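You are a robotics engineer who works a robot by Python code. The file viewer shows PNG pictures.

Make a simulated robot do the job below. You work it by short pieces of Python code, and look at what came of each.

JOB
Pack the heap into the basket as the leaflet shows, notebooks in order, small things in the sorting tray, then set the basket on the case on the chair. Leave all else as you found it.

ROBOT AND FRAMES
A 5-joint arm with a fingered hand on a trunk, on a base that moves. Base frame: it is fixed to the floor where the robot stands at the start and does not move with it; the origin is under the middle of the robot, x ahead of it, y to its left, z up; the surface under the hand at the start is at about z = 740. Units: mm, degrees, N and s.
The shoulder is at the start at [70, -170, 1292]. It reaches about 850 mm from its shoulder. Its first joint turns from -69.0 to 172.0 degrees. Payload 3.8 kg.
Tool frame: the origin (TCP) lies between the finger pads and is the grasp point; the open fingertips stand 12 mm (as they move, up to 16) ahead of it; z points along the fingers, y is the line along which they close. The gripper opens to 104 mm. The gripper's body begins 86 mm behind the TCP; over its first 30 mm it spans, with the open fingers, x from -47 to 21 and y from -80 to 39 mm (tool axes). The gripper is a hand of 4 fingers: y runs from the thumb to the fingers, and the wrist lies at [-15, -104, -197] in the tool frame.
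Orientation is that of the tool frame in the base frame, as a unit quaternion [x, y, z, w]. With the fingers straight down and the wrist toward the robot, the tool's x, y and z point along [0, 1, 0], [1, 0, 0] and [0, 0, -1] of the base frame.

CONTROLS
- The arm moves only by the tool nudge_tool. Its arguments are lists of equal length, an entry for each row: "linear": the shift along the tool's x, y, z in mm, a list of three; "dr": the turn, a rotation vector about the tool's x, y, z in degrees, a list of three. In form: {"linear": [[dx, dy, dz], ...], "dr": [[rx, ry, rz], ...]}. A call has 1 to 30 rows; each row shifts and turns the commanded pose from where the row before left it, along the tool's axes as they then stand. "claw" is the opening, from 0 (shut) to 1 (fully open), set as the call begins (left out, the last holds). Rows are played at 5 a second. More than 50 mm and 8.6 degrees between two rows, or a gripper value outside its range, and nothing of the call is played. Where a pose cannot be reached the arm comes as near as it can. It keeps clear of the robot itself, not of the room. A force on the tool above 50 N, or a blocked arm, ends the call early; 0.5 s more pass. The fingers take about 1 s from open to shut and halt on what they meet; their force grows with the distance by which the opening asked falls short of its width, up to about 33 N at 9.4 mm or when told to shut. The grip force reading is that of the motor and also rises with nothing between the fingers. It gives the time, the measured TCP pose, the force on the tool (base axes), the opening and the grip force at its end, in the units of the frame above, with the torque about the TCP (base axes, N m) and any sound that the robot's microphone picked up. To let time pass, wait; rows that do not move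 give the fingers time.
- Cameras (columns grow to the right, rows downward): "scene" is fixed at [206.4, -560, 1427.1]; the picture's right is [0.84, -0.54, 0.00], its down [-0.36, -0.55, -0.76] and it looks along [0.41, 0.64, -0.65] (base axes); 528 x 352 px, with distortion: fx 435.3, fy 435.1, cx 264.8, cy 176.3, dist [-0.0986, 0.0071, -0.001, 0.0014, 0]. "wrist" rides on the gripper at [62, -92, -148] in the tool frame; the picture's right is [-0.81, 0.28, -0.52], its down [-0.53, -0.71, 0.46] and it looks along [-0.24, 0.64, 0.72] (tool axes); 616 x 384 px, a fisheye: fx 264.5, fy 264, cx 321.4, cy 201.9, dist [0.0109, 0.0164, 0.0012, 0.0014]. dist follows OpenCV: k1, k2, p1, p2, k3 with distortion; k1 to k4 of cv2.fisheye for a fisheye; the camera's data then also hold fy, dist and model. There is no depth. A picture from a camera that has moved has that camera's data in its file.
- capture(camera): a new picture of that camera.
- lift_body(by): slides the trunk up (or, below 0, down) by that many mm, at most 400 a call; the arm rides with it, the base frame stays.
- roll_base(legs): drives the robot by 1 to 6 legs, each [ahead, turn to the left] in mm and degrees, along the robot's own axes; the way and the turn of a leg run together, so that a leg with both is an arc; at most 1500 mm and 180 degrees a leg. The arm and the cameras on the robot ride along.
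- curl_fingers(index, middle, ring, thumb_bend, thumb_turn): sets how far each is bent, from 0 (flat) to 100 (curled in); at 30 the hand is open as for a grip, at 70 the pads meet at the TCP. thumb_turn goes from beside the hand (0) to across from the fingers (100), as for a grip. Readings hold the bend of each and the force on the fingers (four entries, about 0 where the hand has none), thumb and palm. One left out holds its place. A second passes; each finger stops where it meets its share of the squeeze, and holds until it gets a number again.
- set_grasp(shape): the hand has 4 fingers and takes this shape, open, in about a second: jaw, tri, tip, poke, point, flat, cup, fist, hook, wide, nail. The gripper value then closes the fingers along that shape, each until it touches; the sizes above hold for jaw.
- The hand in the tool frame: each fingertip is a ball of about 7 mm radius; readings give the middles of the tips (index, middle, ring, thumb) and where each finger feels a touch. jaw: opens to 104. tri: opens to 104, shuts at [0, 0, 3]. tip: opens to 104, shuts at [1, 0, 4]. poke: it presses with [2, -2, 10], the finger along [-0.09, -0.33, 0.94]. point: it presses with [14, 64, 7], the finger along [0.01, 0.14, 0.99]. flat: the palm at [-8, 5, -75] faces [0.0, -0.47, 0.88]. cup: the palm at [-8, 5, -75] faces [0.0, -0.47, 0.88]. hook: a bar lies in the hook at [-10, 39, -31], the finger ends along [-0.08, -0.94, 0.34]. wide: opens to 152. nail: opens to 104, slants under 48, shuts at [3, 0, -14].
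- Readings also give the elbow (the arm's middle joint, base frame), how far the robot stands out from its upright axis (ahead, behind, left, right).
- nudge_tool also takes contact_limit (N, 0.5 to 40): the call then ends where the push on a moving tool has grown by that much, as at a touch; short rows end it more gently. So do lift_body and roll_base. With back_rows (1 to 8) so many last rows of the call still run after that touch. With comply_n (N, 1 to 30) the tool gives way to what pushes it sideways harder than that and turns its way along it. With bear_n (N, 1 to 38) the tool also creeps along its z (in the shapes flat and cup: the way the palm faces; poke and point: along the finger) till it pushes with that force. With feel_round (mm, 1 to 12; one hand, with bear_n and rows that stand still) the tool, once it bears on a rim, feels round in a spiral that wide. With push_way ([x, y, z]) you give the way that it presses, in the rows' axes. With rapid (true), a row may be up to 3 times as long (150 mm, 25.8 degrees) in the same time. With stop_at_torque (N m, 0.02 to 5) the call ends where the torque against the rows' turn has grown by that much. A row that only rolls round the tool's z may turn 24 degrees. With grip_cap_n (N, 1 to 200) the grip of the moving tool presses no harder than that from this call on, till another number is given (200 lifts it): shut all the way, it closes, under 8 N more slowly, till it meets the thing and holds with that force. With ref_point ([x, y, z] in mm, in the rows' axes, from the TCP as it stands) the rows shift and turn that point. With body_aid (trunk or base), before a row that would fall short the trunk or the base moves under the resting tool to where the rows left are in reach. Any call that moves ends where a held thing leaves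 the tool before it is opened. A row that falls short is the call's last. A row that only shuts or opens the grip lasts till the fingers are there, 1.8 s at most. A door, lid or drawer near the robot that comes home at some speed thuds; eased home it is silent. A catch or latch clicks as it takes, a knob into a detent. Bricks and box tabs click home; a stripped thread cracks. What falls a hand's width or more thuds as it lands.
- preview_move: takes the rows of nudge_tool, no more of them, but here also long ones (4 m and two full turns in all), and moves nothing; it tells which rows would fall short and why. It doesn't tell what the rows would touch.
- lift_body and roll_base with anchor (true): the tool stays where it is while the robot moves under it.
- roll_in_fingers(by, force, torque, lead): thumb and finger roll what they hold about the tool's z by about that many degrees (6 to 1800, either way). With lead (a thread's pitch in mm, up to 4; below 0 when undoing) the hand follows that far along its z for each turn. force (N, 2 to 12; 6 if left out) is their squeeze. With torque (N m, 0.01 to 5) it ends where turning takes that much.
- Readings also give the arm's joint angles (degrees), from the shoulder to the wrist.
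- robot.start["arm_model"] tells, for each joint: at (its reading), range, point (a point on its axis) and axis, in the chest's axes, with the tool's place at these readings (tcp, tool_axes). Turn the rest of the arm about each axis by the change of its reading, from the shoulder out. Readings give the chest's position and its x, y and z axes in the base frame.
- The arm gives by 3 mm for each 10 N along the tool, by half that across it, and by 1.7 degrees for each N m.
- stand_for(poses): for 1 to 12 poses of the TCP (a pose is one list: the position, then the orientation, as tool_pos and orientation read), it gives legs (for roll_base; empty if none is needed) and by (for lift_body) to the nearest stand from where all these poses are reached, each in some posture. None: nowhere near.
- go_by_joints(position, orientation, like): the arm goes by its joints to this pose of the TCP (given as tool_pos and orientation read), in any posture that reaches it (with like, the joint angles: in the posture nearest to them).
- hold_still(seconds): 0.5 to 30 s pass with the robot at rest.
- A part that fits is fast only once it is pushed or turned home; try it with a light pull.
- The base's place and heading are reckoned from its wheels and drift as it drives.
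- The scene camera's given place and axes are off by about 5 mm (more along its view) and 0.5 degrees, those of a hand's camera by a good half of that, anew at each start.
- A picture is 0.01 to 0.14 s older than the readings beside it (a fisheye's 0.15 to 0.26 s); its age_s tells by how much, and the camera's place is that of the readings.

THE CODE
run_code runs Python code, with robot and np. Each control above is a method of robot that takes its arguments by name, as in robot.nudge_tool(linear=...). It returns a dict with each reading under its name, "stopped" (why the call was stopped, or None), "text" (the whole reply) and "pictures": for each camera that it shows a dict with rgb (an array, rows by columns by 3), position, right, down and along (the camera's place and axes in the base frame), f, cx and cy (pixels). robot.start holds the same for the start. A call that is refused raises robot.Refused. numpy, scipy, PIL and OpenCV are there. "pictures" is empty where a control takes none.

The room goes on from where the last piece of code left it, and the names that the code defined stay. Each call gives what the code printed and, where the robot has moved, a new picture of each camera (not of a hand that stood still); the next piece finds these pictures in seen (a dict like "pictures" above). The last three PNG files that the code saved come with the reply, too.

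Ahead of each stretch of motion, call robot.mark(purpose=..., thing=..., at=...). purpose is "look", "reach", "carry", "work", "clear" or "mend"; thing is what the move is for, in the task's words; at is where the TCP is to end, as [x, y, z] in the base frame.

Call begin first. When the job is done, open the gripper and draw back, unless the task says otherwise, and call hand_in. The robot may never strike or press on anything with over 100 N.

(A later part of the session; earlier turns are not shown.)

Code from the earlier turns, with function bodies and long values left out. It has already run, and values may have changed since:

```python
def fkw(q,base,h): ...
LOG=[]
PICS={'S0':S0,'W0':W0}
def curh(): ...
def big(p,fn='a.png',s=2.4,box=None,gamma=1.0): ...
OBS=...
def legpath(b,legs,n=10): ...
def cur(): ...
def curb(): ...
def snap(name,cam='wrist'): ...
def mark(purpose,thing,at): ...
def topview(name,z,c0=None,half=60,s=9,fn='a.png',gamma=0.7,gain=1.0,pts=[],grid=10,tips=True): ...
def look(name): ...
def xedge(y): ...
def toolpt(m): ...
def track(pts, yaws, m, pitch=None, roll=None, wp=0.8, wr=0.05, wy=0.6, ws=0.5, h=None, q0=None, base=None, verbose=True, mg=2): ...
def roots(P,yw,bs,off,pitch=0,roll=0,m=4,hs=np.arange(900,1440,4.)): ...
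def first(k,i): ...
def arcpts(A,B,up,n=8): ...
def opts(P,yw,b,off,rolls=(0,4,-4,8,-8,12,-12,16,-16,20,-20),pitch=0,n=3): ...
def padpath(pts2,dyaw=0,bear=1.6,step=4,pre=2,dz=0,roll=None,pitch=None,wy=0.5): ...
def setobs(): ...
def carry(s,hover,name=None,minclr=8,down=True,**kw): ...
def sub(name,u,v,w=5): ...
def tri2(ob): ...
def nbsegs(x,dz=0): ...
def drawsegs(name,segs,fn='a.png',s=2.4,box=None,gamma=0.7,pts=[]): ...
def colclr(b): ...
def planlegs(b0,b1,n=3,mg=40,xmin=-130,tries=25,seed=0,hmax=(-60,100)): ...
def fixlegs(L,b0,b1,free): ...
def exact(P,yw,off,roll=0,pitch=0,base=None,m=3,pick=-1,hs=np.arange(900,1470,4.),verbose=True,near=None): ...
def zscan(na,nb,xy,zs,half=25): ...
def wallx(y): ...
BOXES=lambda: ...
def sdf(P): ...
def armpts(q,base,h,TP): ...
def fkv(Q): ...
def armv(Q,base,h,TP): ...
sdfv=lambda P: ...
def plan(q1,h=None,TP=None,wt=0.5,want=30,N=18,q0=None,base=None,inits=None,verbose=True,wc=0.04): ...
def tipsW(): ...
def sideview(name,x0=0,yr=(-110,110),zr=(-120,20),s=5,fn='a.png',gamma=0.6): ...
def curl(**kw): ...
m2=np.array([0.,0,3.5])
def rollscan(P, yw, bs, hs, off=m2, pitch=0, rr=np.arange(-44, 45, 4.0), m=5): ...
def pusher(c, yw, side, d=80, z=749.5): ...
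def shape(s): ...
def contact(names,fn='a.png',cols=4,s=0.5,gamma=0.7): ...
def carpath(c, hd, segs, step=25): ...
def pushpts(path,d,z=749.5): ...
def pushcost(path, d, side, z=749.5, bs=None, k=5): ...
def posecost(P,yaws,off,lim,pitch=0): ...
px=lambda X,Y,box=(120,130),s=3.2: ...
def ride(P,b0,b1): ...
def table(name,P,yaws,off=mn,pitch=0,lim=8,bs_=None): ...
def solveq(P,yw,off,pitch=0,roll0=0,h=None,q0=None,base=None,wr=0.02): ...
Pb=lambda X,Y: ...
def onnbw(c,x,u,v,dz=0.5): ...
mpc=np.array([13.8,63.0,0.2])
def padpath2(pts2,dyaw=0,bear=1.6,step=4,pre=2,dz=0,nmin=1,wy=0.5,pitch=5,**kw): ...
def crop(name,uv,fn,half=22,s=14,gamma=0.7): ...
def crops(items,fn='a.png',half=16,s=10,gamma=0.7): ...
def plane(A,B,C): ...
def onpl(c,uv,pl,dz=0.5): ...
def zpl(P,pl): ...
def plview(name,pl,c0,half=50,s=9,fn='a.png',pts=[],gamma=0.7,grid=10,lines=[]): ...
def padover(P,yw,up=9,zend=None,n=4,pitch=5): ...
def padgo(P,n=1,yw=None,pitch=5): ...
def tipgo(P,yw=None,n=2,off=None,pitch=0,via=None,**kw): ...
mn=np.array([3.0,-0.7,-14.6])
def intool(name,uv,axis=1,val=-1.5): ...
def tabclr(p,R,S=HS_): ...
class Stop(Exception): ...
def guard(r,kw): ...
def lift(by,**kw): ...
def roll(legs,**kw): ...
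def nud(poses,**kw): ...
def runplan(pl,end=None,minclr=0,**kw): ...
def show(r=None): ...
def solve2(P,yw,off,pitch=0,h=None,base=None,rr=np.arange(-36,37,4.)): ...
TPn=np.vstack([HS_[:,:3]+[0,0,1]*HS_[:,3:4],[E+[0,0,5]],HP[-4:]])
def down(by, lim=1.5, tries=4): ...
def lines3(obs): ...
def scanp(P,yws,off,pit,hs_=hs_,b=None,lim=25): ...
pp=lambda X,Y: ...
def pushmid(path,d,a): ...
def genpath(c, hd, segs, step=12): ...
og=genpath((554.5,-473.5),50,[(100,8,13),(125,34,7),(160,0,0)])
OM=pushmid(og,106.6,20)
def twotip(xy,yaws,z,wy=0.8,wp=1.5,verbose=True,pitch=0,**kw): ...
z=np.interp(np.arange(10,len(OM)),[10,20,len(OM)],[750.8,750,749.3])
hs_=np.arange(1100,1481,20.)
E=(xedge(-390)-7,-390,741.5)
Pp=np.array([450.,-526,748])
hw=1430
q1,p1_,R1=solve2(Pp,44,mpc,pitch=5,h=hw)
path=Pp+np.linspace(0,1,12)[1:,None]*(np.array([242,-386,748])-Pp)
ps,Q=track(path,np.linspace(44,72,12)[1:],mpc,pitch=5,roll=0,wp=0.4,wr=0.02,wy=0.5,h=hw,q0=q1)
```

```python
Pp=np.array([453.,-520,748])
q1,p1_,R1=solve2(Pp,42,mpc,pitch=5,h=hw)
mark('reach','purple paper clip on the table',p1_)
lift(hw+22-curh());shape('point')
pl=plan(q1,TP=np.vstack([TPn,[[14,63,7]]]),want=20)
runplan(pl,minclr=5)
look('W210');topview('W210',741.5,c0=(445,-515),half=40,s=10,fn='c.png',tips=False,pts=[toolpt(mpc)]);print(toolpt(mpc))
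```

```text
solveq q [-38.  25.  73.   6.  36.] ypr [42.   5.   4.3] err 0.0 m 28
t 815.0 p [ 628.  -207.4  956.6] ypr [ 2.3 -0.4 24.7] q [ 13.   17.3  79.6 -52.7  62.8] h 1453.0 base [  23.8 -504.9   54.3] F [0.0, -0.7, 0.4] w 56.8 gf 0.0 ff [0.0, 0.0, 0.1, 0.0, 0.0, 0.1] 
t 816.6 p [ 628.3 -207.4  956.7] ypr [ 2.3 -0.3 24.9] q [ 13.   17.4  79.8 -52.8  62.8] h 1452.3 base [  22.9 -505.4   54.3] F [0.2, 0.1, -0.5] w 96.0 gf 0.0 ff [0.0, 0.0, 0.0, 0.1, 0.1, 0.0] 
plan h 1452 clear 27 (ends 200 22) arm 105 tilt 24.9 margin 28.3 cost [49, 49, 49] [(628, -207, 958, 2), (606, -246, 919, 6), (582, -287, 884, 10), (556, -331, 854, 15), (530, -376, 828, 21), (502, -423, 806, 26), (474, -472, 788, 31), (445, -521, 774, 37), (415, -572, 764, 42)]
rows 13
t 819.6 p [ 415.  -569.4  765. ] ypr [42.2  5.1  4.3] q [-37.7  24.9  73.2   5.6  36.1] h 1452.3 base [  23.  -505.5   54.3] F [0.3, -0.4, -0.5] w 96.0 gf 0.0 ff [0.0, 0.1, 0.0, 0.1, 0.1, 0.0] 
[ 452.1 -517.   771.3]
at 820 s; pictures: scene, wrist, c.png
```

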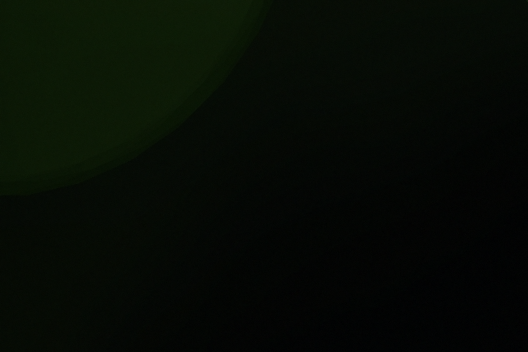

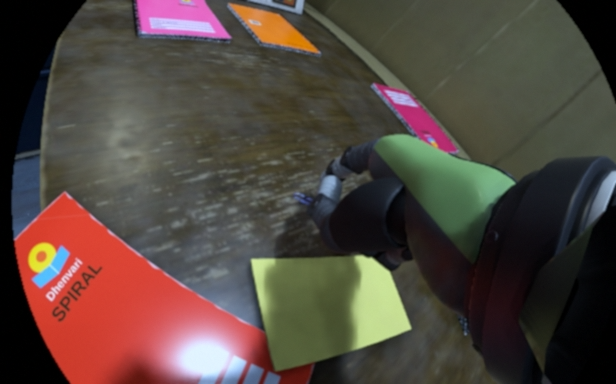

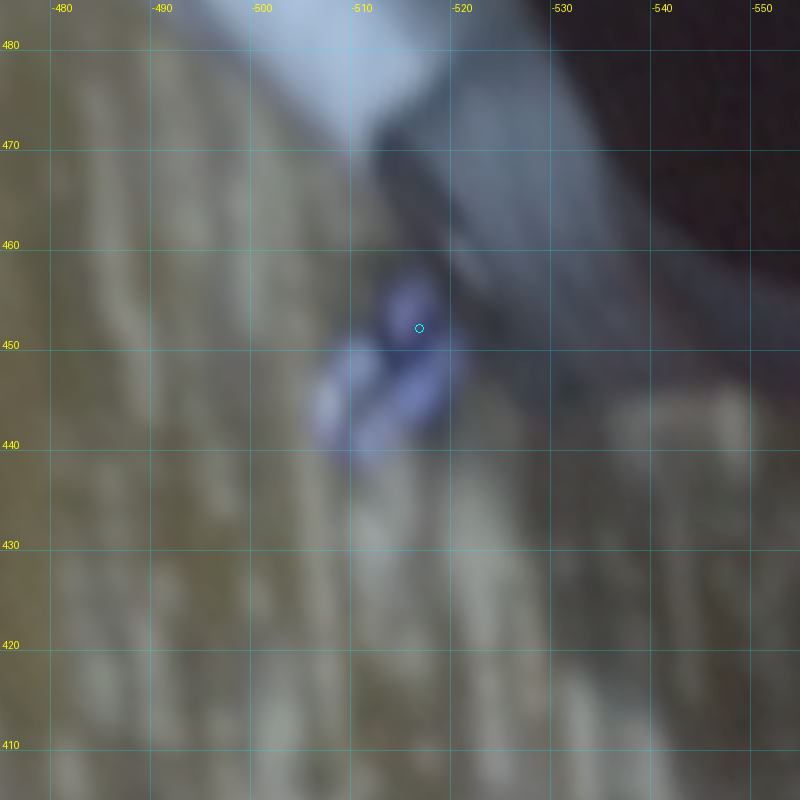

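```python
mark('work','purple paper clip on the table',[215,-445,745])
padgo([456.3,-522,763],n=1)
t=down(-20,1.2);print(t,toolpt(mpc))
if t:
    P0=toolpt(mpc);padpath2([[330,-430]],dyaw=18,pre=0,step=7,bear=1.8)
    look('W211');topview('W211',741.5,c0=toolpt(mpc),half=40,s=10,fn='c.png',tips=False,pts=[toolpt(mpc)])
```

```text
t 820.7 p [ 418.7 -576.   757.9] ypr [42.   4.5  3.3] q [-36.6  24.6  70.6   6.2  35.2] h 1452.3 base [  23.2 -505.5   54.3] F [-0.4, 0.3, 0.1] w 96.0 gf 0.0 ff [0.0, 0.0, 0.0, 0.1, 0.1, 0.1] 
[ 456.1 -523.8  763.5]
t 822.6 p [ 419.3 -575.6  740.5] ypr [42.1  4.6  3.5] q [-36.8  24.9  71.2   5.9  35.5] h 1433.3 base [  22.9 -505.7   54.3] F [0.7, -0.8, 1.6] w 0.0 gf 0.0 ff [0.9, 0.1, 0.1, 0.0, 0.1, 0.0] STOP the force on the tool changed by as much as was asked; the commanded pose is now the measured one
    ['touch: [[13.6, 62.0, 5.4], -, -, -]']
True [ 456.7 -523.3  746.2]
   0 q [-37.  24.  72.   6.  34.] ypr [42.9  4.7  3.2] err 0.0
   3 q [-37.  23.  74.   5.  30.] ypr [45.2  5.   2.2] err 0.0
   6 q [-38.  21.  76.   3.  26.] ypr [47.6  5.   0.9] err 0.0
   9 q [-38.  19.  78.   2.  21.] ypr [49.9  5.  -0.4] err 0.0
   12 q [-39.  16.  79.   1.  17.] ypr [52.3  5.  -1.7] err 0.0
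   15 q [-39.  14.  81.  -0.  12.] ypr [54.6  5.  -3.1] err 0.0
   18 q [-39.  12.  82.  -1.   7.] ypr [57.   5.  -4.5] err 0.0
   21 q [-39.   9.  83.  -2.   2.] ypr [59.3  5.  -5.9] err 0.0
   22 q [-39.   9.  83.  -2.   0.] ypr [60.1  5.  -6.4] err 0.0
t 827.8 p [ 309.6 -490.7  741.2] ypr [60.1  5.3 -6.5] q [-39.    8.5  82.8  -1.3   0.3] h 1433.3 base [  22.6 -505.9   54.3] F [1.0, -0.8, 2.8] w 0.0 gf 0.1 ff [2.4, 0.1, 0.0, 0.0, 0.0, 0.1] 
    ['touch: [[13.8, 61.8, 5.1], -, -, -]']
[ 329.1 -429.4  745.2]
at 828 s; pictures: scene, wrist, c.png
```

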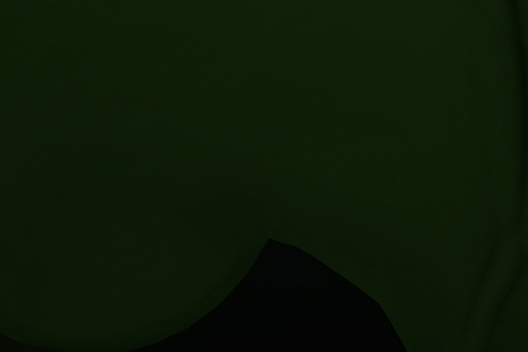

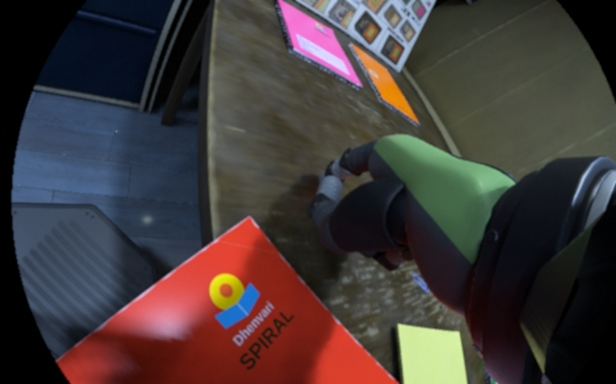

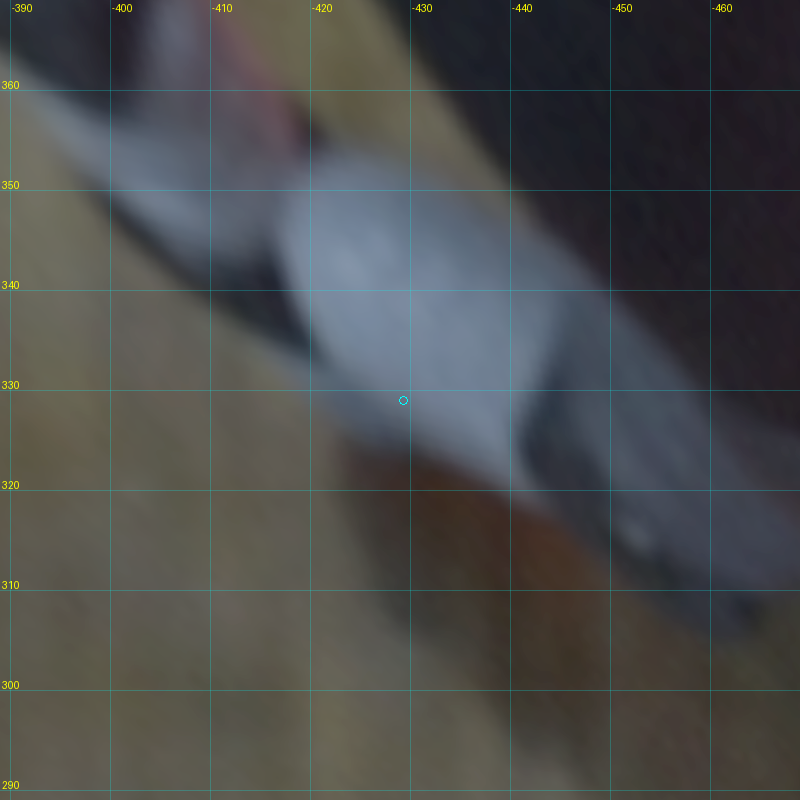

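```python
big(PICS['W211'],'a.png',s=9,box=(370,235,480,345),gamma=0.6)
topview('W211',741.5,c0=(440,-510),half=50,s=8,fn='c.png',tips=False,gamma=0.6)
print(LOG[-2]['text'][:1500])
```

```text
clock: 827.8
tool_pos: [279.6, -510.1, 741.2]
orientation: [0.286, 0.955, 0.028, 0.067]
force: [1.0, -0.8, 2.8]
moment: [0.14, -0.01, -0.06]
gripper_width: 0.0
gripper_force: 0.1
shape: point
bend: [29.0, 100.0, 100.0, 99.0, 87.0]
finger forces: [2.4, 0.1, 0.0, 0.0, 0.0, 0.1]
fingertips: [[13.6, 62.9, 0.6], [-10.2, -7.2, -57.5], [-24.7, -9.7, -63.1], [17.6, 31.0, -26.9]]
touch: [[13.8, 61.8, 5.1], -, -, -]
joint angles: [-39.0, 8.5, 0.0, 82.8, 0.0, -1.3, 0.3]
elbow: [90.3, -737.7, 1152.9]
joints allow a turn about the tool's z of: [0.0, 0.0]
trunk travel left (down, up): [-886.0, 54.0]
robot x, y, heading: [-7.9, -509.6, 51.1]
stands out: [272.0, 272.0, 309.0, 309.0]
chest position: [-7.8, -509.6, 1433.3]
chest axes: [[0.6273, 0.7788, 0.0003], [-0.7788, 0.6273, 0.0002], [0.0, -0.0003, 1.0]]
stops so far: 2, the hardest at 55 N
at 828 s; pictures: a.png, c.png
```

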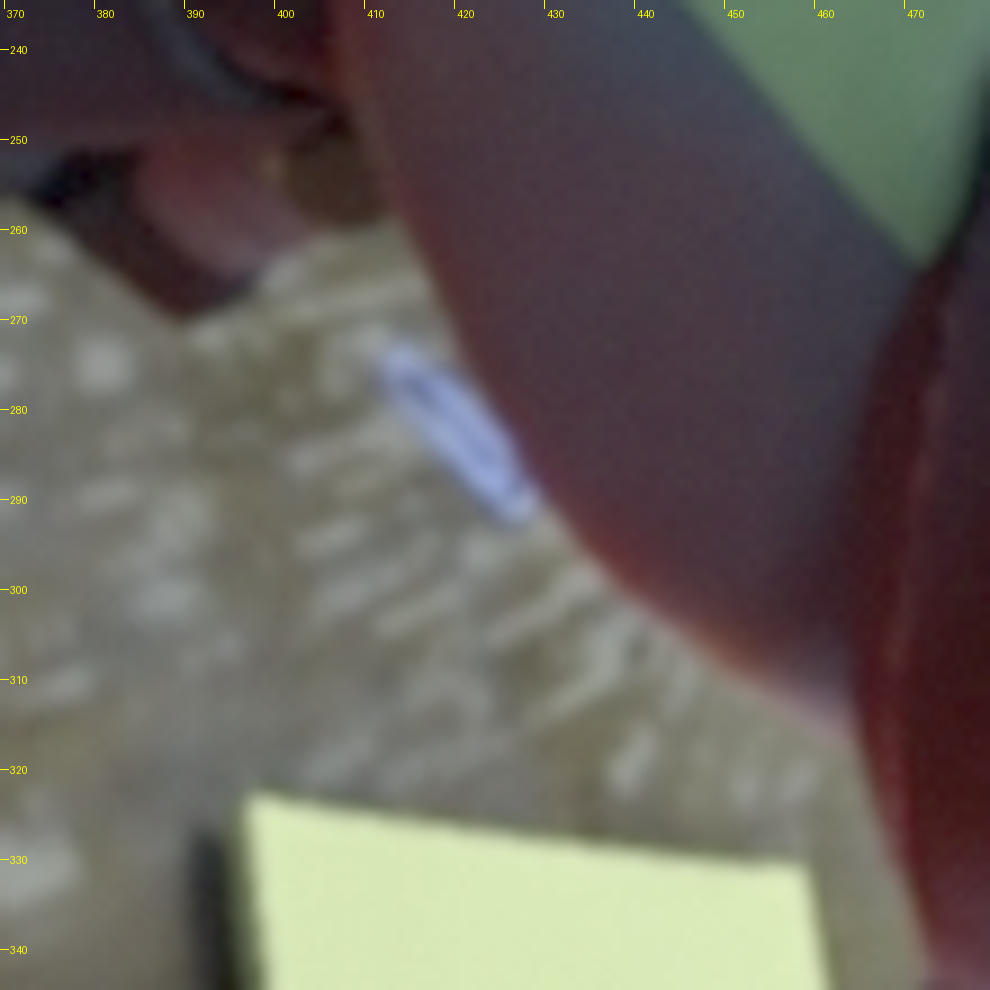

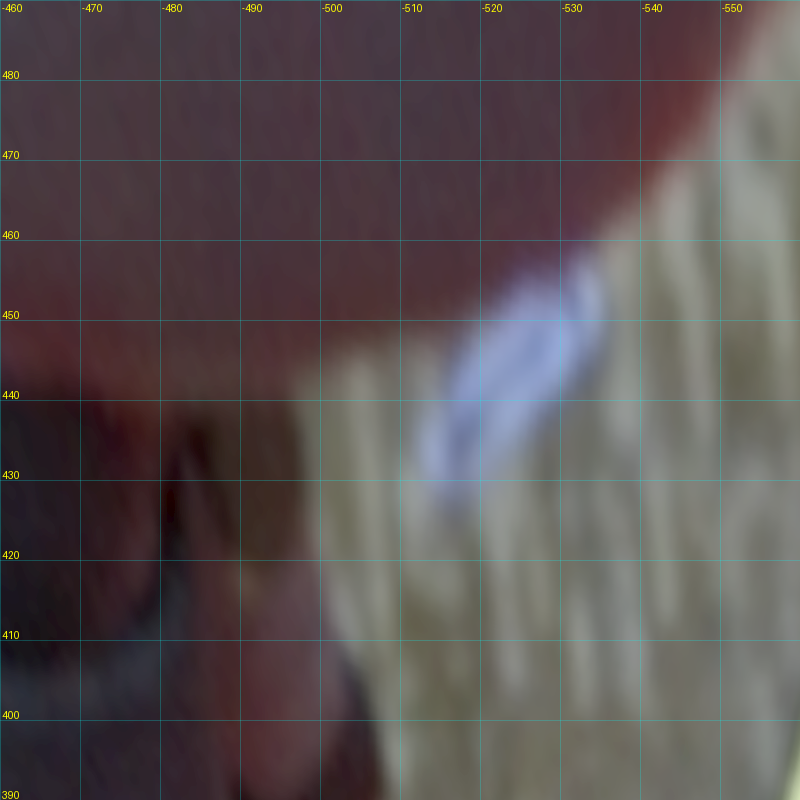

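```python
mark('mend','purple paper clip on the table',[418,-574,741])
P0=toolpt(mpc);padover([453.5,-521.5,764],42,up=14,n=8)
look('W212');topview('W212',740.5,c0=(448,-518),half=30,s=12,fn='c.png',tips=False,pts=[toolpt(mpc)]);print(toolpt(mpc))
```

```text
0 q [-40.   9.  85.  -2.   2.] ypr [59.   5.6 -5.3] err 0.02
   3 q [-41.  16.  86.  -2.  15.] ypr [54.   5.1 -2. ] err 0.0
   6 q [-41.  24.  80.   2.  32.] ypr [45.9  4.7  2.7] err 0.0
   8 q [-40.  27.  76.   5.  40.] ypr [41.3  5.   6. ] err 0.01
t 830.7 p [ 416.3 -572.6  757.7] ypr [41.3  4.8  5.8] q [-39.7  26.6  76.    4.8  39.5] h 1433.3 base [  22.7 -505.8   54.3] F [-0.3, 0.1, -0.1] w 0.1 gf 0.0 ff [0.0, 0.0, 0.0, 0.0, 0.0, 0.0] 
[ 454.  -521.4  764.5]
at 831 s; pictures: scene, wrist, c.png
```

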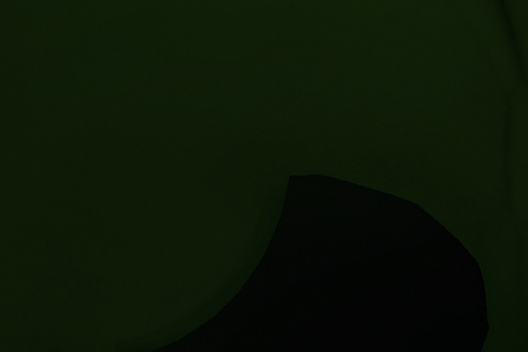

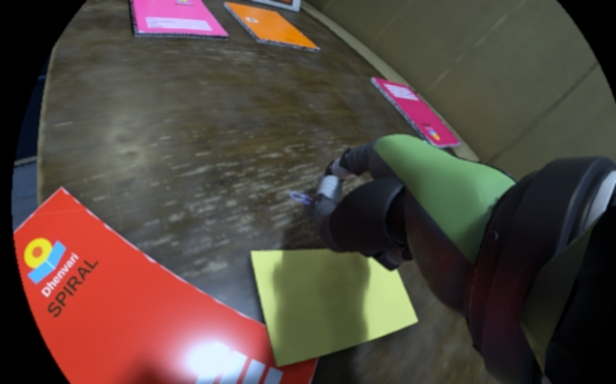

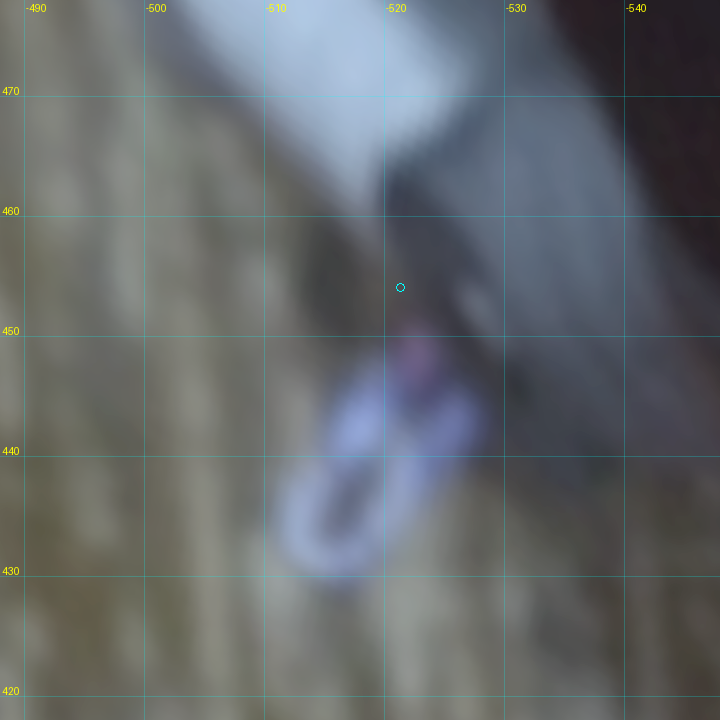

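```python
padgo([445.6,-527.8,758],n=1)
t=down(-15,1.2);print(t,toolpt(mpc))
snap('W213');topview('W213',741,c0=(440,-520),half=25,s=14,fn='b.png',tips=False,pts=[toolpt(mpc)])
if t:
    P0=toolpt(mpc);padpath2([P0[:2]+[-16,12.5]],dyaw=2,pre=2,step=3,bear=2.2)
    look('W214');topview('W214',741,c0=np.array([440,-520])+(toolpt(mpc)-P0)[:2],half=25,s=14,fn='c.png',tips=False,pts=[toolpt(mpc)])
```

```text
t 831.7 p [ 405.9 -578.3  750.5] ypr [41.2  4.7  6. ] q [-39.8  25.5  74.1   6.7  38.4] h 1433.7 base [  23.8 -505.4   54.3] F [0.7, 0.2, 0.6] w 0.1 gf 0.1 ff [0.0, 0.0, 0.1, 0.0, 0.1, 0.0] 
[ 444.  -526.7  756.9]
t 833.2 p [ 407.7 -578.9  740.6] ypr [41.4  4.4  5.8] q [-39.9  25.7  74.5   6.2  38.5] h 1422.5 base [  23.6 -505.3   54.3] F [-0.2, -0.7, 1.0] w 0.1 gf 0.0 ff [1.2, 0.0, 0.1, 0.0, 0.1, 0.0] STOP the force on the tool changed by as much as was asked; the commanded pose is now the measured one
    ['touch: [[12.8, 62.6, 5.8], -, -, -]']
True [ 445.7 -527.2  746.7]
   0 q [-40.  25.  75.   6.  38.] ypr [41.7  4.6  5.8] err 0.0
   3 q [-40.  25.  75.   6.  36.] ypr [42.5  5.   5.6] err 0.0
   6 q [-40.  24.  76.   6.  35.] ypr [43.3  5.1  5.2] err 0.0
t 836.3 p [ 391.6 -568.4  740.2] ypr [43.3  5.   5.2] q [-40.2  23.8  76.    5.8  34.8] h 1422.4 base [  23.2 -505.3   54.3] F [0.3, 0.6, 1.8] w 0.1 gf 0.0 ff [1.6, 0.1, 0.0, 0.1, 0.0, 0.0] 
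    ['touch: [[14.3, 62.4, 6.0], -, -, -]']
[ 427.8 -515.4  746.8]
at 837 s; pictures: scene, wrist, b.png, c.png
```

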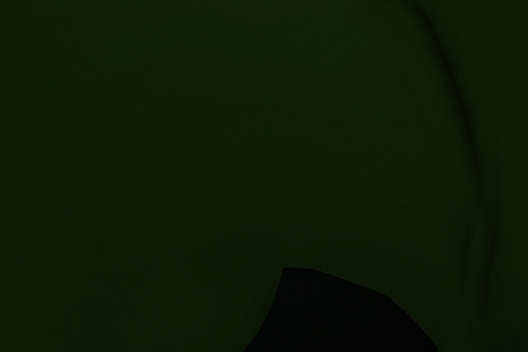

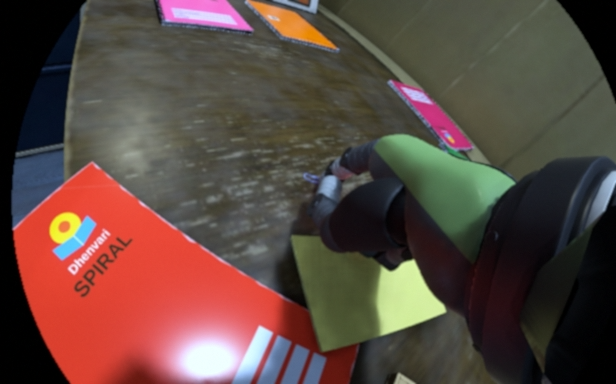

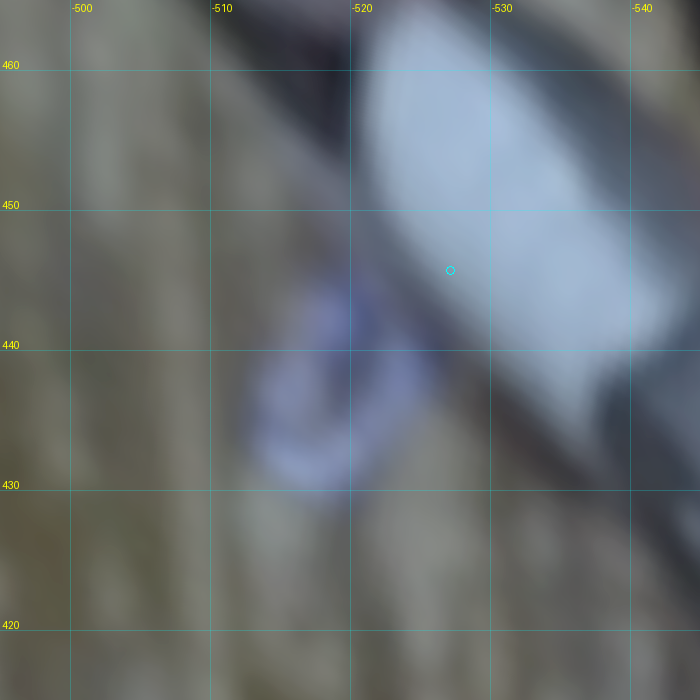

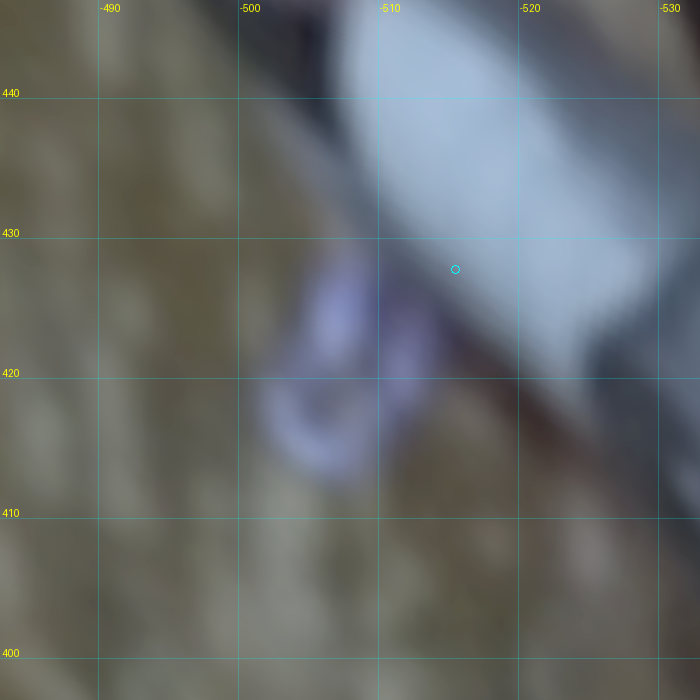

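```python
mark('work','purple paper clip on the table',[215,-445,742])
def clipview(name,fn='c.png',half=25,s=14,z=None,c0=None):
    look(name);P=toolpt(mpc);topview(name,P[2]-5.7 if z is None else z,c0=P[:2]+[-8,4] if c0 is None else c0,half=half,s=s,fn=fn,tips=False,pts=[P])
padpath2([[345,-452]],dyaw=14,pre=1,step=4.5,bear=2.2)
clipview('W215')
```

```text
0 q [-40.  23.  77.   5.  34.] ypr [43.9  5.1  4.9] err 0.0
   3 q [-41.  22.  78.   4.  31.] ypr [45.7  5.   3.7] err 0.0
   6 q [-41.  21.  80.   3.  27.] ypr [47.4  5.   2.5] err 0.0
   9 q [-41.  20.  81.   2.  24.] ypr [49.2  5.   1.3] err 0.0
   12 q [-41.  18.  82.   1.  21.] ypr [50.9  5.   0.2] err 0.0
   15 q [-41.  17.  83.  -0.  17.] ypr [52.7  5.  -1. ] err 0.0
   18 q [-41.  15.  84.  -1.  14.] ypr [54.4  5.  -2.2] err 0.0
   21 q [-42.  14.  85.  -2.  10.] ypr [56.2  5.  -3.4] err 0.0
   23 q [-42.  13.  85.  -2.   8.] ypr [57.3  5.  -4.2] err 0.0
t 843.6 p [ 322.7 -511.4  742.3] ypr [57.4  5.  -4.4] q [-41.4  12.4  85.3  -1.9   7.3] h 1422.2 base [  23.1 -505.3   54.3] F [0.0, -1.2, 3.2] w 0.0 gf 0.0 ff [2.7, 0.0, 0.1, 0.0, 0.1, 0.0] 
    ['touch: [[15.6, 63.4, 5.7], -, -, -]']
[ 345.  -451.1  746.6]
at 844 s; pictures: scene, wrist, c.png
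```

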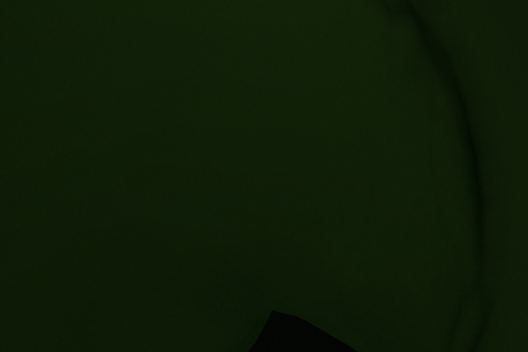

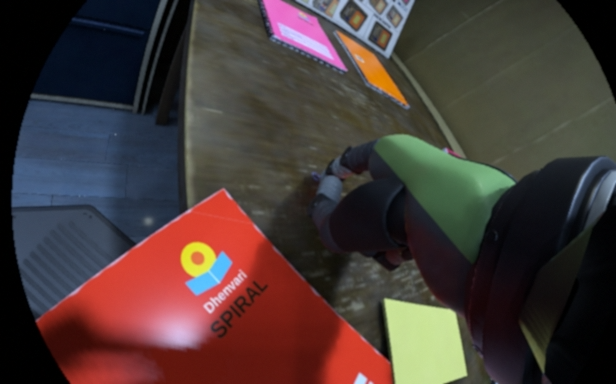

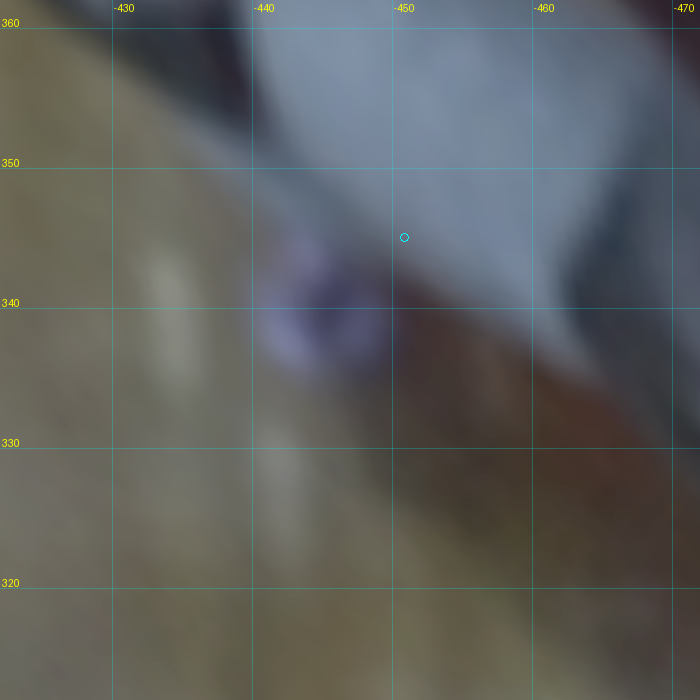

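```python
padpath2([[258,-392]],dyaw=12,pre=0,step=4.5,bear=1.9)
clipview('W216',half=40,s=10)
```

```text
0 q [-41.  12.  85.  -2.   6.] ypr [57.9  4.9 -4.6] err 0.0
   3 q [-41.  10.  86.  -2.   3.] ypr [59.4  5.  -5.6] err 0.0
   6 q [-42.   8.  86.  -3.  -1.] ypr [60.9  5.  -6.6] err 0.0
   9 q [-42.   7.  87.  -3.  -4.] ypr [62.4  5.  -7.6] err 0.0
   12 q [-42.   5.  87.  -3.  -7.] ypr [63.9  5.  -8.7] err 0.0
   15 q [-42.   3.  87.  -3. -11.] ypr [65.4  5.  -9.7] err 0.0
   18 q [-42.   1.  87.  -2. -15.] ypr [ 66.9   5.  -10.8] err 0.0
   21 q [-42.  -1.  87.  -2. -18.] ypr [ 68.4   5.  -12. ] err 0.0
   23 q [-42.  -2.  87.  -2. -21.] ypr [ 69.3   5.  -12.7] err 0.0
t 848.9 p [ 253.5 -458.8  742.7] ypr [ 68.2   5.2 -11.9] q [-41.7  -0.8  87.2  -1.7 -18.3] h 1422.2 base [  23.  -505.1   54.3] F [1.1, -0.3, 3.4] w 96.0 gf 0.1 ff [3.8, 0.1, 0.0, 0.0, 0.0, 0.0] 
    ['touch: [[15.5, 63.3, 4.8], -, -, -]', "out of reach, approached as far as the arm can: row 23 (row 23: the arm would meet the robot's body; short by 2.0 mm and 0.0 degrees)"]
Traceback (most recent call last):
  File "code412", line 2, in <module>
    padpath2([[258,-392]],dyaw=12,pre=0,step=4.5,bear=1.9)
    ~~~~~~~~^^^^^^^^^^^^^^^^^^^^^^^^^^^^^^^^^^^^^^^^^^^^^^
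  File "code312", line 7, in padpath2
    r=nud([cur()]*pre+ps,bear_n=bear,hold=1,**kw);print(toolpt(mpc));return r
  File "code334", line 12, in nud
    def nud(poses,**kw): return guard(_nud0(poses,**kw),kw)
                                ~~~~~^^^^^^^^^^^^^^^^^^^^^^
  File "code334", line 5, in guard
    if any(k.startswith('out of reach') for k in r): raise Stop('fell short')
                                                     ^^^^^^^^^^^^^^^^^^^^^^^^
Stop: fell short
at 849 s; pictures: scene, wrist
```

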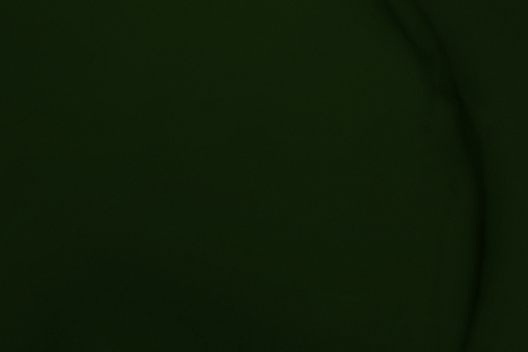

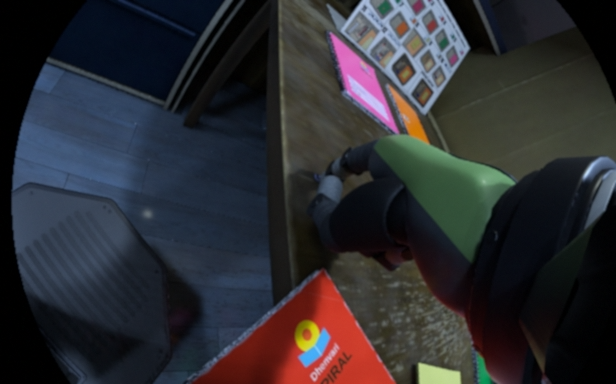

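```python
snap('W216');P=toolpt(mpc);print(P);topview('W216',741,c0=(250,-395),half=40,s=10,fn='c.png',tips=False,pts=[P])
for y in (-395,-420):
  for yw in (40,50,60):
    q,p,R=solve2((xedge(y)+10,y,746.5),yw,mpc,pitch=5,h=1422)
for y in (-395,-420):
  for h in (1300,1400):
    q,p,R=solve2((xedge(y)-7,y,741.5),-100,mn,pitch=-35,h=h)
```

```text
[ 264.5 -395.3  745.4]
solveq q [-43.  -5.  83.   4.  13.] ypr [40.   5.  12.7] err 0.0 m 18
solveq q [-43.  -4.  86.  -0.   1.] ypr [50.  5.  4.] err 0.0 m 19
solveq q [-43.  -4.  87.  -2. -11.] ypr [60.   5.  -4.4] err 0.0 m 19
solveq q [-45.  -3.  82.   6.  15.] ypr [40.   5.  12.4] err 0.0 m 20
solveq q [-45.  -2.  85.   2.   3.] ypr [50.   5.   3.7] err 0.0 m 21
solveq q [-45.  -2.  87.   1.  -9.] ypr [60.   5.  -4.7] err 0.0 m 21
solveq q [-32. -10. 118. -94. 141.] ypr [-100.   -35.   -14.1] err 0.0 m 13
solveq q [-27.  -8.  94. -74. 144.] ypr [-100.   -35.   -11.6] err 0.0 m 15
solveq q [-36.  -8. 120. -91. 143.] ypr [-100.   -35.   -11.3] err 0.0 m 15
solveq q [-30.  -6.  96. -72. 146.] ypr [-100.   -35.    -9.3] err 0.0 m 17
at 849 s; pictures: c.png
```

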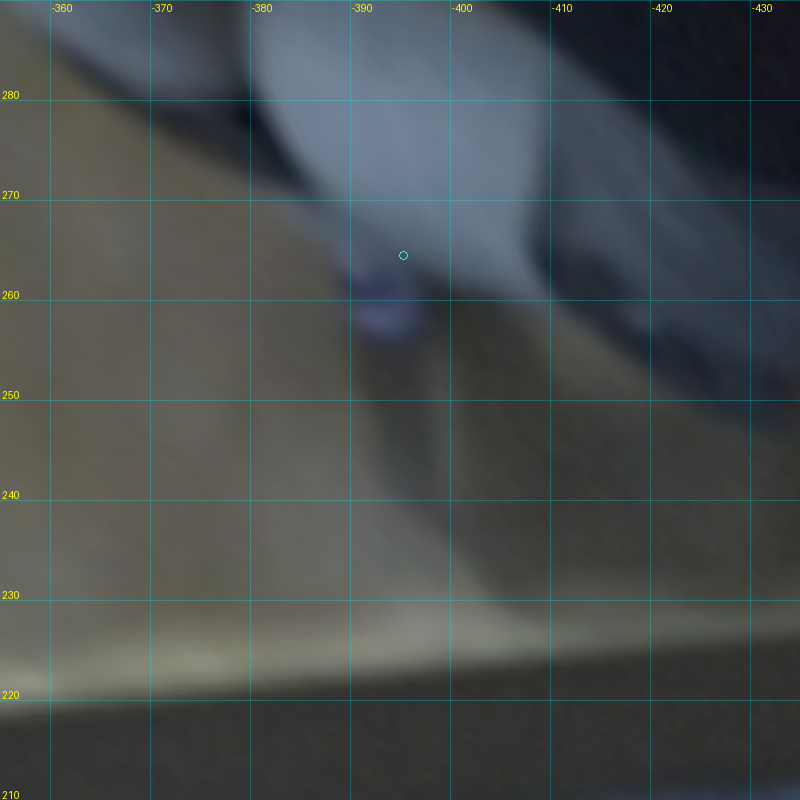

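```python
mark('clear','purple paper clip on the table',cur()[0]+[0,0,45]);lift(45)
look('W217');topview('W217',741,c0=(255,-395),half=40,s=10,fn='c.png',tips=False)
topview('W212',743,c0=(440,-610),half=110,s=4.5,fn='b.png',tips=False)
hs_=np.arange(1100,1481,20.)
for P,yws in (((425,-604,748),(30,15,0,-15,-30,-45,-60)),((480,-615,748),(0,-15,-30,-45,-60,-75)),((498,-744,748),(-15,-30,-45,-60,-75,-90)),((535,-815,748),(-15,-30,-45,-60,-75,-90))):
    print(P);scanp(P,yws,m2,0,hs_=hs_,lim=28)
```

```text
t 850.2 p [ 255.  -459.7  786.5] ypr [ 68.4   4.8 -12.1] q [-41.3  -0.7  86.7  -2.1 -18.5] h 1467.6 base [  23.4 -506.7   54.3] F [0.1, -1.0, 0.9] w 96.0 gf 0.1 ff [0.0, 0.0, 0.1, 0.0, 0.0, 0.0] 
(425, -604, 748)
  pit 0 yaw 30 [(1360, 25), (1400, 14), (1440, 9), (1480, 6)]
  pit 0 yaw 15 [(1460, 25)]
  pit 0 yaw -45 [(1200, 1)]
  pit 0 yaw -60 [(1220, 4), (1260, -2), (1300, -11)]
(480, -615, 748)
  pit 0 yaw 0 [(1180, -25)]
  pit 0 yaw -15 [(1200, -26)]
  pit 0 yaw -30 [(1240, 1)]
  pit 0 yaw -45 [(1220, 10), (1260, 4), (1300, -7)]
  pit 0 yaw -60 [(1200, 18), (1240, 12), (1280, 6), (1320, 0), (1360, -10)]
  pit 0 yaw -75 [(1200, 22), (1240, 17), (1280, 12), (1320, 6), (1360, 1), (1400, -3), (1440, -10)]
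(498, -744, 748)
  pit 0 yaw -30 [(1320, -7)]
  pit 0 yaw -45 [(1320, 3), (1360, -1), (1400, -8)]
  pit 0 yaw -60 [(1300, 12), (1340, 9), (1380, 5), (1420, 0), (1460, -7)]
  pit 0 yaw -75 [(1320, 18), (1360, 14), (1400, 10), (1440, 5), (1480, 0)]
  pit 0 yaw -90 [(1380, 19), (1420, 15), (1460, 11)]
(535, -815, 748)
  pit 0 yaw -15 [(1320, -21)]
  pit 0 yaw -30 [(1340, -5), (1380, -9)]
  pit 0 yaw -45 [(1340, 4), (1380, 2), (1420, -1)]
  pit 0 yaw -60 [(1320, 13), (1360, 11), (1400, 8), (1440, 4)]
  pit 0 yaw -75 [(1360, 18), (1400, 15), (1440, 11)]
  pit 0 yaw -90 [(1420, 20), (1460, 15)]
at 851 s; pictures: scene, wrist, c.png, b.png
```

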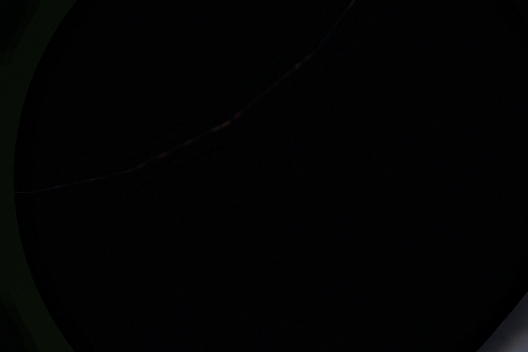

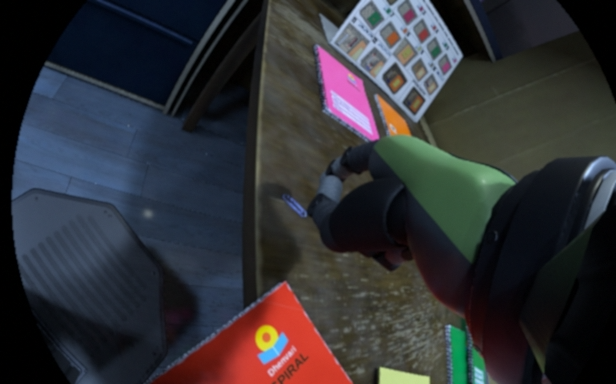

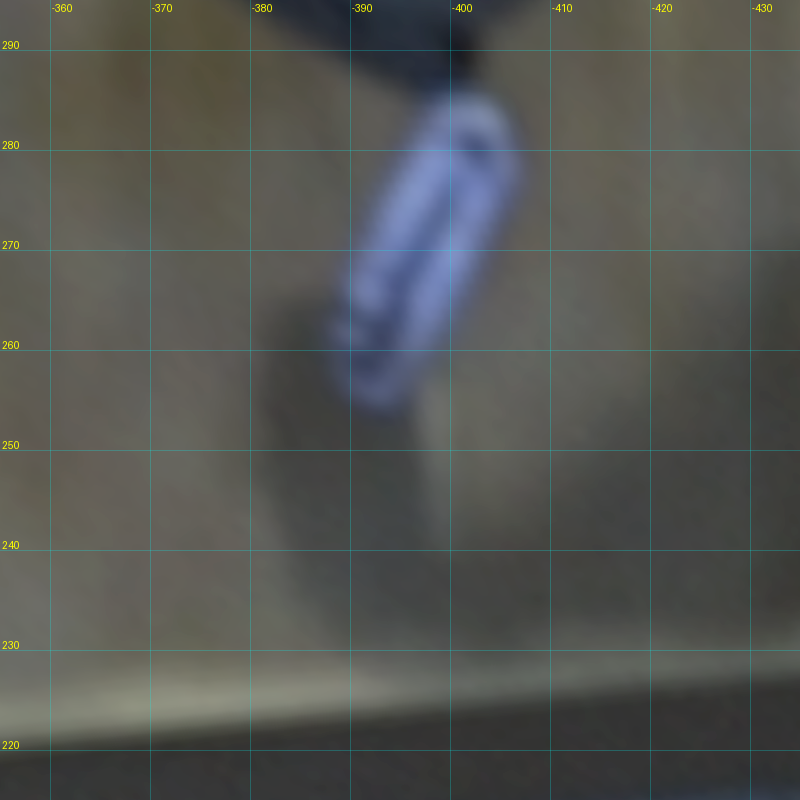

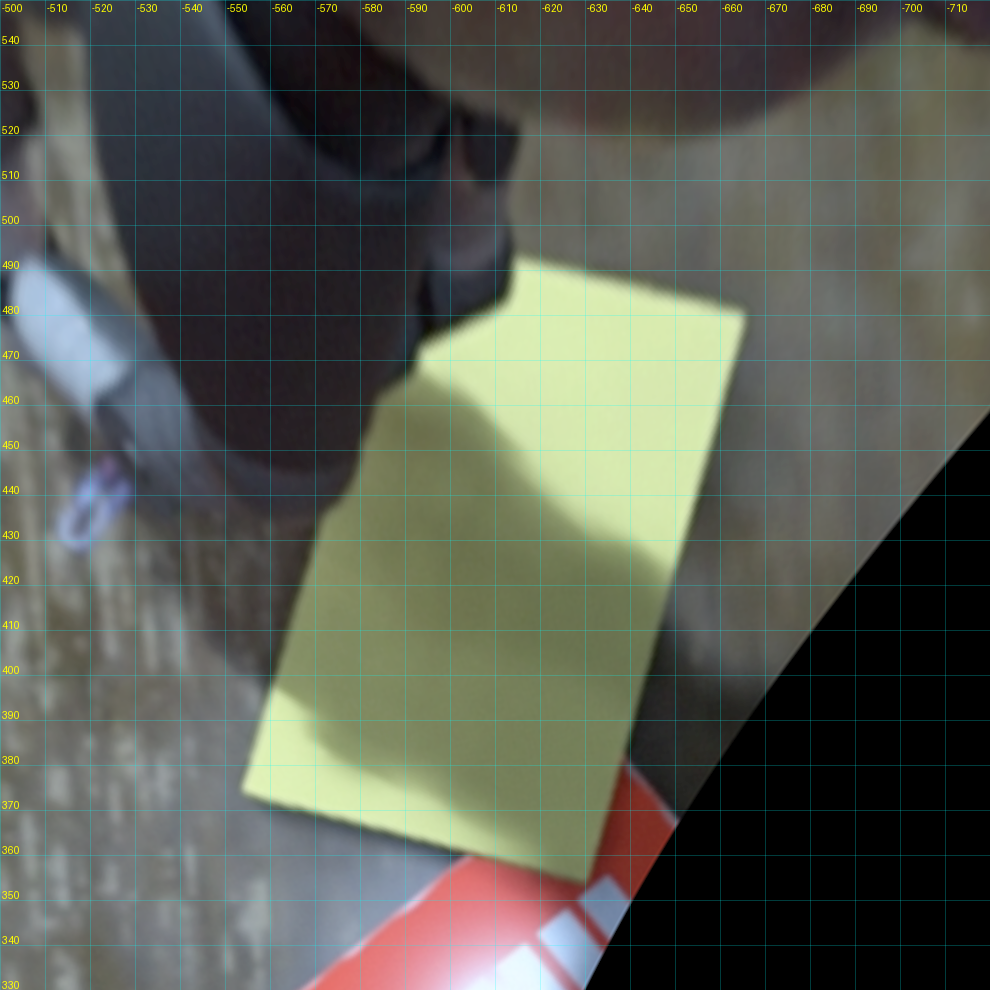

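```python
mth=np.array([0.3,-8,3.])
hs_=np.arange(1200,1481,40.);print(hs_)
b0=curb()
for legs in ([(0,0)],[(-60,0)],[(-80,14)],[(-120,10)],[(100,20)],[(150,20)],[(200,10)]):
    b=legpath(b0,legs)[-1];print('base',np.round(b),'col',round(colclr(b)))
    for pit in (-40,-50):
      for P in ((275,-399.5,748),(232,-382,748)):
        ro,q=rollscan(np.array(P,float),158,b,hs_,off=mth,pitch=pit);print('   ',pit,P[0],'roll',np.round(ro[0]),'q2',np.round(q[0,:,1]),'q5',np.round(q[0,3,4]))
```

```text
[1200. 1240. 1280. 1320. 1360. 1400. 1440. 1480.]
base [  23. -507.   54.] col 138
    -40 275 roll [ nan  nan -29. -29. -28. -27. -27. -26.] q2 [-22. -18. -14. -12. -11.  -9.  -8.  -7.] q5 -131.0
    -40 232 roll [ nan  nan  nan  nan -33. -32. -32. -32.] q2 [-38. -31. -26. -21. -18. -15. -13. -11.] q5 -143.0
    -50 275 roll [ nan  nan -41. -41. -41. -42. -42. -42.] q2 [-24. -19. -16. -13. -11.  -9.  -8.  -7.] q5 -145.0
    -50 232 roll [nan nan nan nan nan nan nan nan] q2 [-46. -34. -27. -22. -18. -15. -13. -11.] q5 -154.0
base [ -12. -556.   54.] col 177
    -40 275 roll [-34. -33. -31. -30. -29. -28. -28. -27.] q2 [-16. -14. -12. -11.  -9.  -8.  -7.  -6.] q5 -130.0
    -40 232 roll [ nan  nan  nan  nan -35. -34. -34. -33.] q2 [-30. -25. -22. -19. -16. -14. -12. -11.] q5 -141.0
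    -50 275 roll [ nan  nan -43. -43. -43. -43. -43. -43.] q2 [-19. -16. -13. -11. -10.  -8.  -7.  -6.] q5 -144.0
    -50 232 roll [nan nan nan nan nan nan nan nan] q2 [-34. -28. -23. -19. -16. -14. -12. -10.] q5 -153.0
base [ -15. -577.   68.] col 153
    -40 275 roll [ nan -31. -31.  27.  27.  27.  26.  26.] q2 [-4. -2. -2. -0. -0. -0. -0. -0.] q5 -73.0
    -40 232 roll [-42. -41. -40. -40.  38.  37.  35. -39.] q2 [-16. -14. -12. -10.  -4.  -4.  -4.  -5.] q5 -123.0
    -50 275 roll [nan nan nan nan nan nan nan nan] q2 [-4. -3. -3. -2. -2. -1. -1. -1.] q5 -129.0
    -50 232 roll [nan nan nan nan nan nan nan nan] q2 [-20. -16. -13. -11.  -9.  -7.  -6.  -5.] q5 -140.0
base [ -38. -610.   64.] col 186
    -40 275 roll [-32. -31. -30. -29. -29. -28. -28. -28.] q2 [-5. -4. -4. -3. -3. -3. -2. -2.] q5 -114.0
    -40 232 roll [-42. -41. -40. -39. -38. -38. -37. -37.] q2 [-16. -14. -12. -11.  -9.  -8.  -7.  -6.] q5 -126.0
    -50 275 roll [nan nan nan nan nan nan nan nan] q2 [-6. -5. -4. -4. -3. -3. -2. -2.] q5 -132.0
    -50 232 roll [nan nan nan nan nan nan nan nan] q2 [-20. -16. -14. -11. -10.  -8.  -7.  -6.] q5 -142.0
base [  67. -417.   74.] col 49
    -40 275 roll [nan nan 22. 22. 22. 22. 21. 21.] q2 [-15.  -9.  -1.  -1.  -1.  -1.  -1.  -1.] q5 -70.0
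    -40 232 roll [nan nan nan 37. 35. 34. 33. 32.] q2 [-46. -29. -21.  -6.  -5.  -5.  -5.  -4.] q5 -62.0
    -50 275 roll [nan nan nan nan 43. 43. 43. 43.] q2 [-15.  -9.  -6.  -4.   0.   0.   0.   0.] q5 -130.0
    -50 232 roll [nan nan nan nan nan nan nan nan] q2 [-50. -29. -20. -15. -12.  -9.  -7.  -6.] q5 -137.0
base [  88. -372.   74.] col 24
    -40 275 roll [nan nan 26. 25. 25. 24. 24. 24.] q2 [-25. -14.  -2.  -2.  -2.  -2.  -2.  -1.] q5 -69.0
    -40 232 roll [nan nan nan 39. 38. 37. 35. 34.] q2 [-71. -37. -25.  -7.  -6.  -6.  -5.  -5.] q5 -61.0
    -50 275 roll [nan nan nan nan nan nan nan nan] q2 [-22. -12.  -8.  -6.  -5.  -4.  -3.  -2.] q5 -130.0
    -50 232 roll [nan nan nan nan nan nan nan nan] q2 [-71. -34. -22. -16. -12. -10.  -8.  -6.] q5 -136.0
base [ 125. -335.   64.] col 2
    -40 275 roll [ nan  nan  nan  nan  nan -26. -27. -28.] q2 [-50. -27. -18. -13. -10.  -8.  -6.  -5.] q5 -120.0
    -40 232 roll [ nan  nan  nan  nan  nan -29. -31. -33.] q2 [-106.  -51.  -33.  -24.  -18.  -14.  -12.  -10.] q5 -131.0
    -50 275 roll [nan nan nan nan nan nan nan nan] q2 [-46. -24. -16. -11.  -9.  -7.  -6.  -5.] q5 -134.0
    -50 232 roll [nan nan nan nan nan nan nan nan] q2 [-114.  -47.  -30.  -21.  -16.  -13.  -11.   -8.] q5 -142.0
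at 851 s; pictures: none, as the robot has not moved
```

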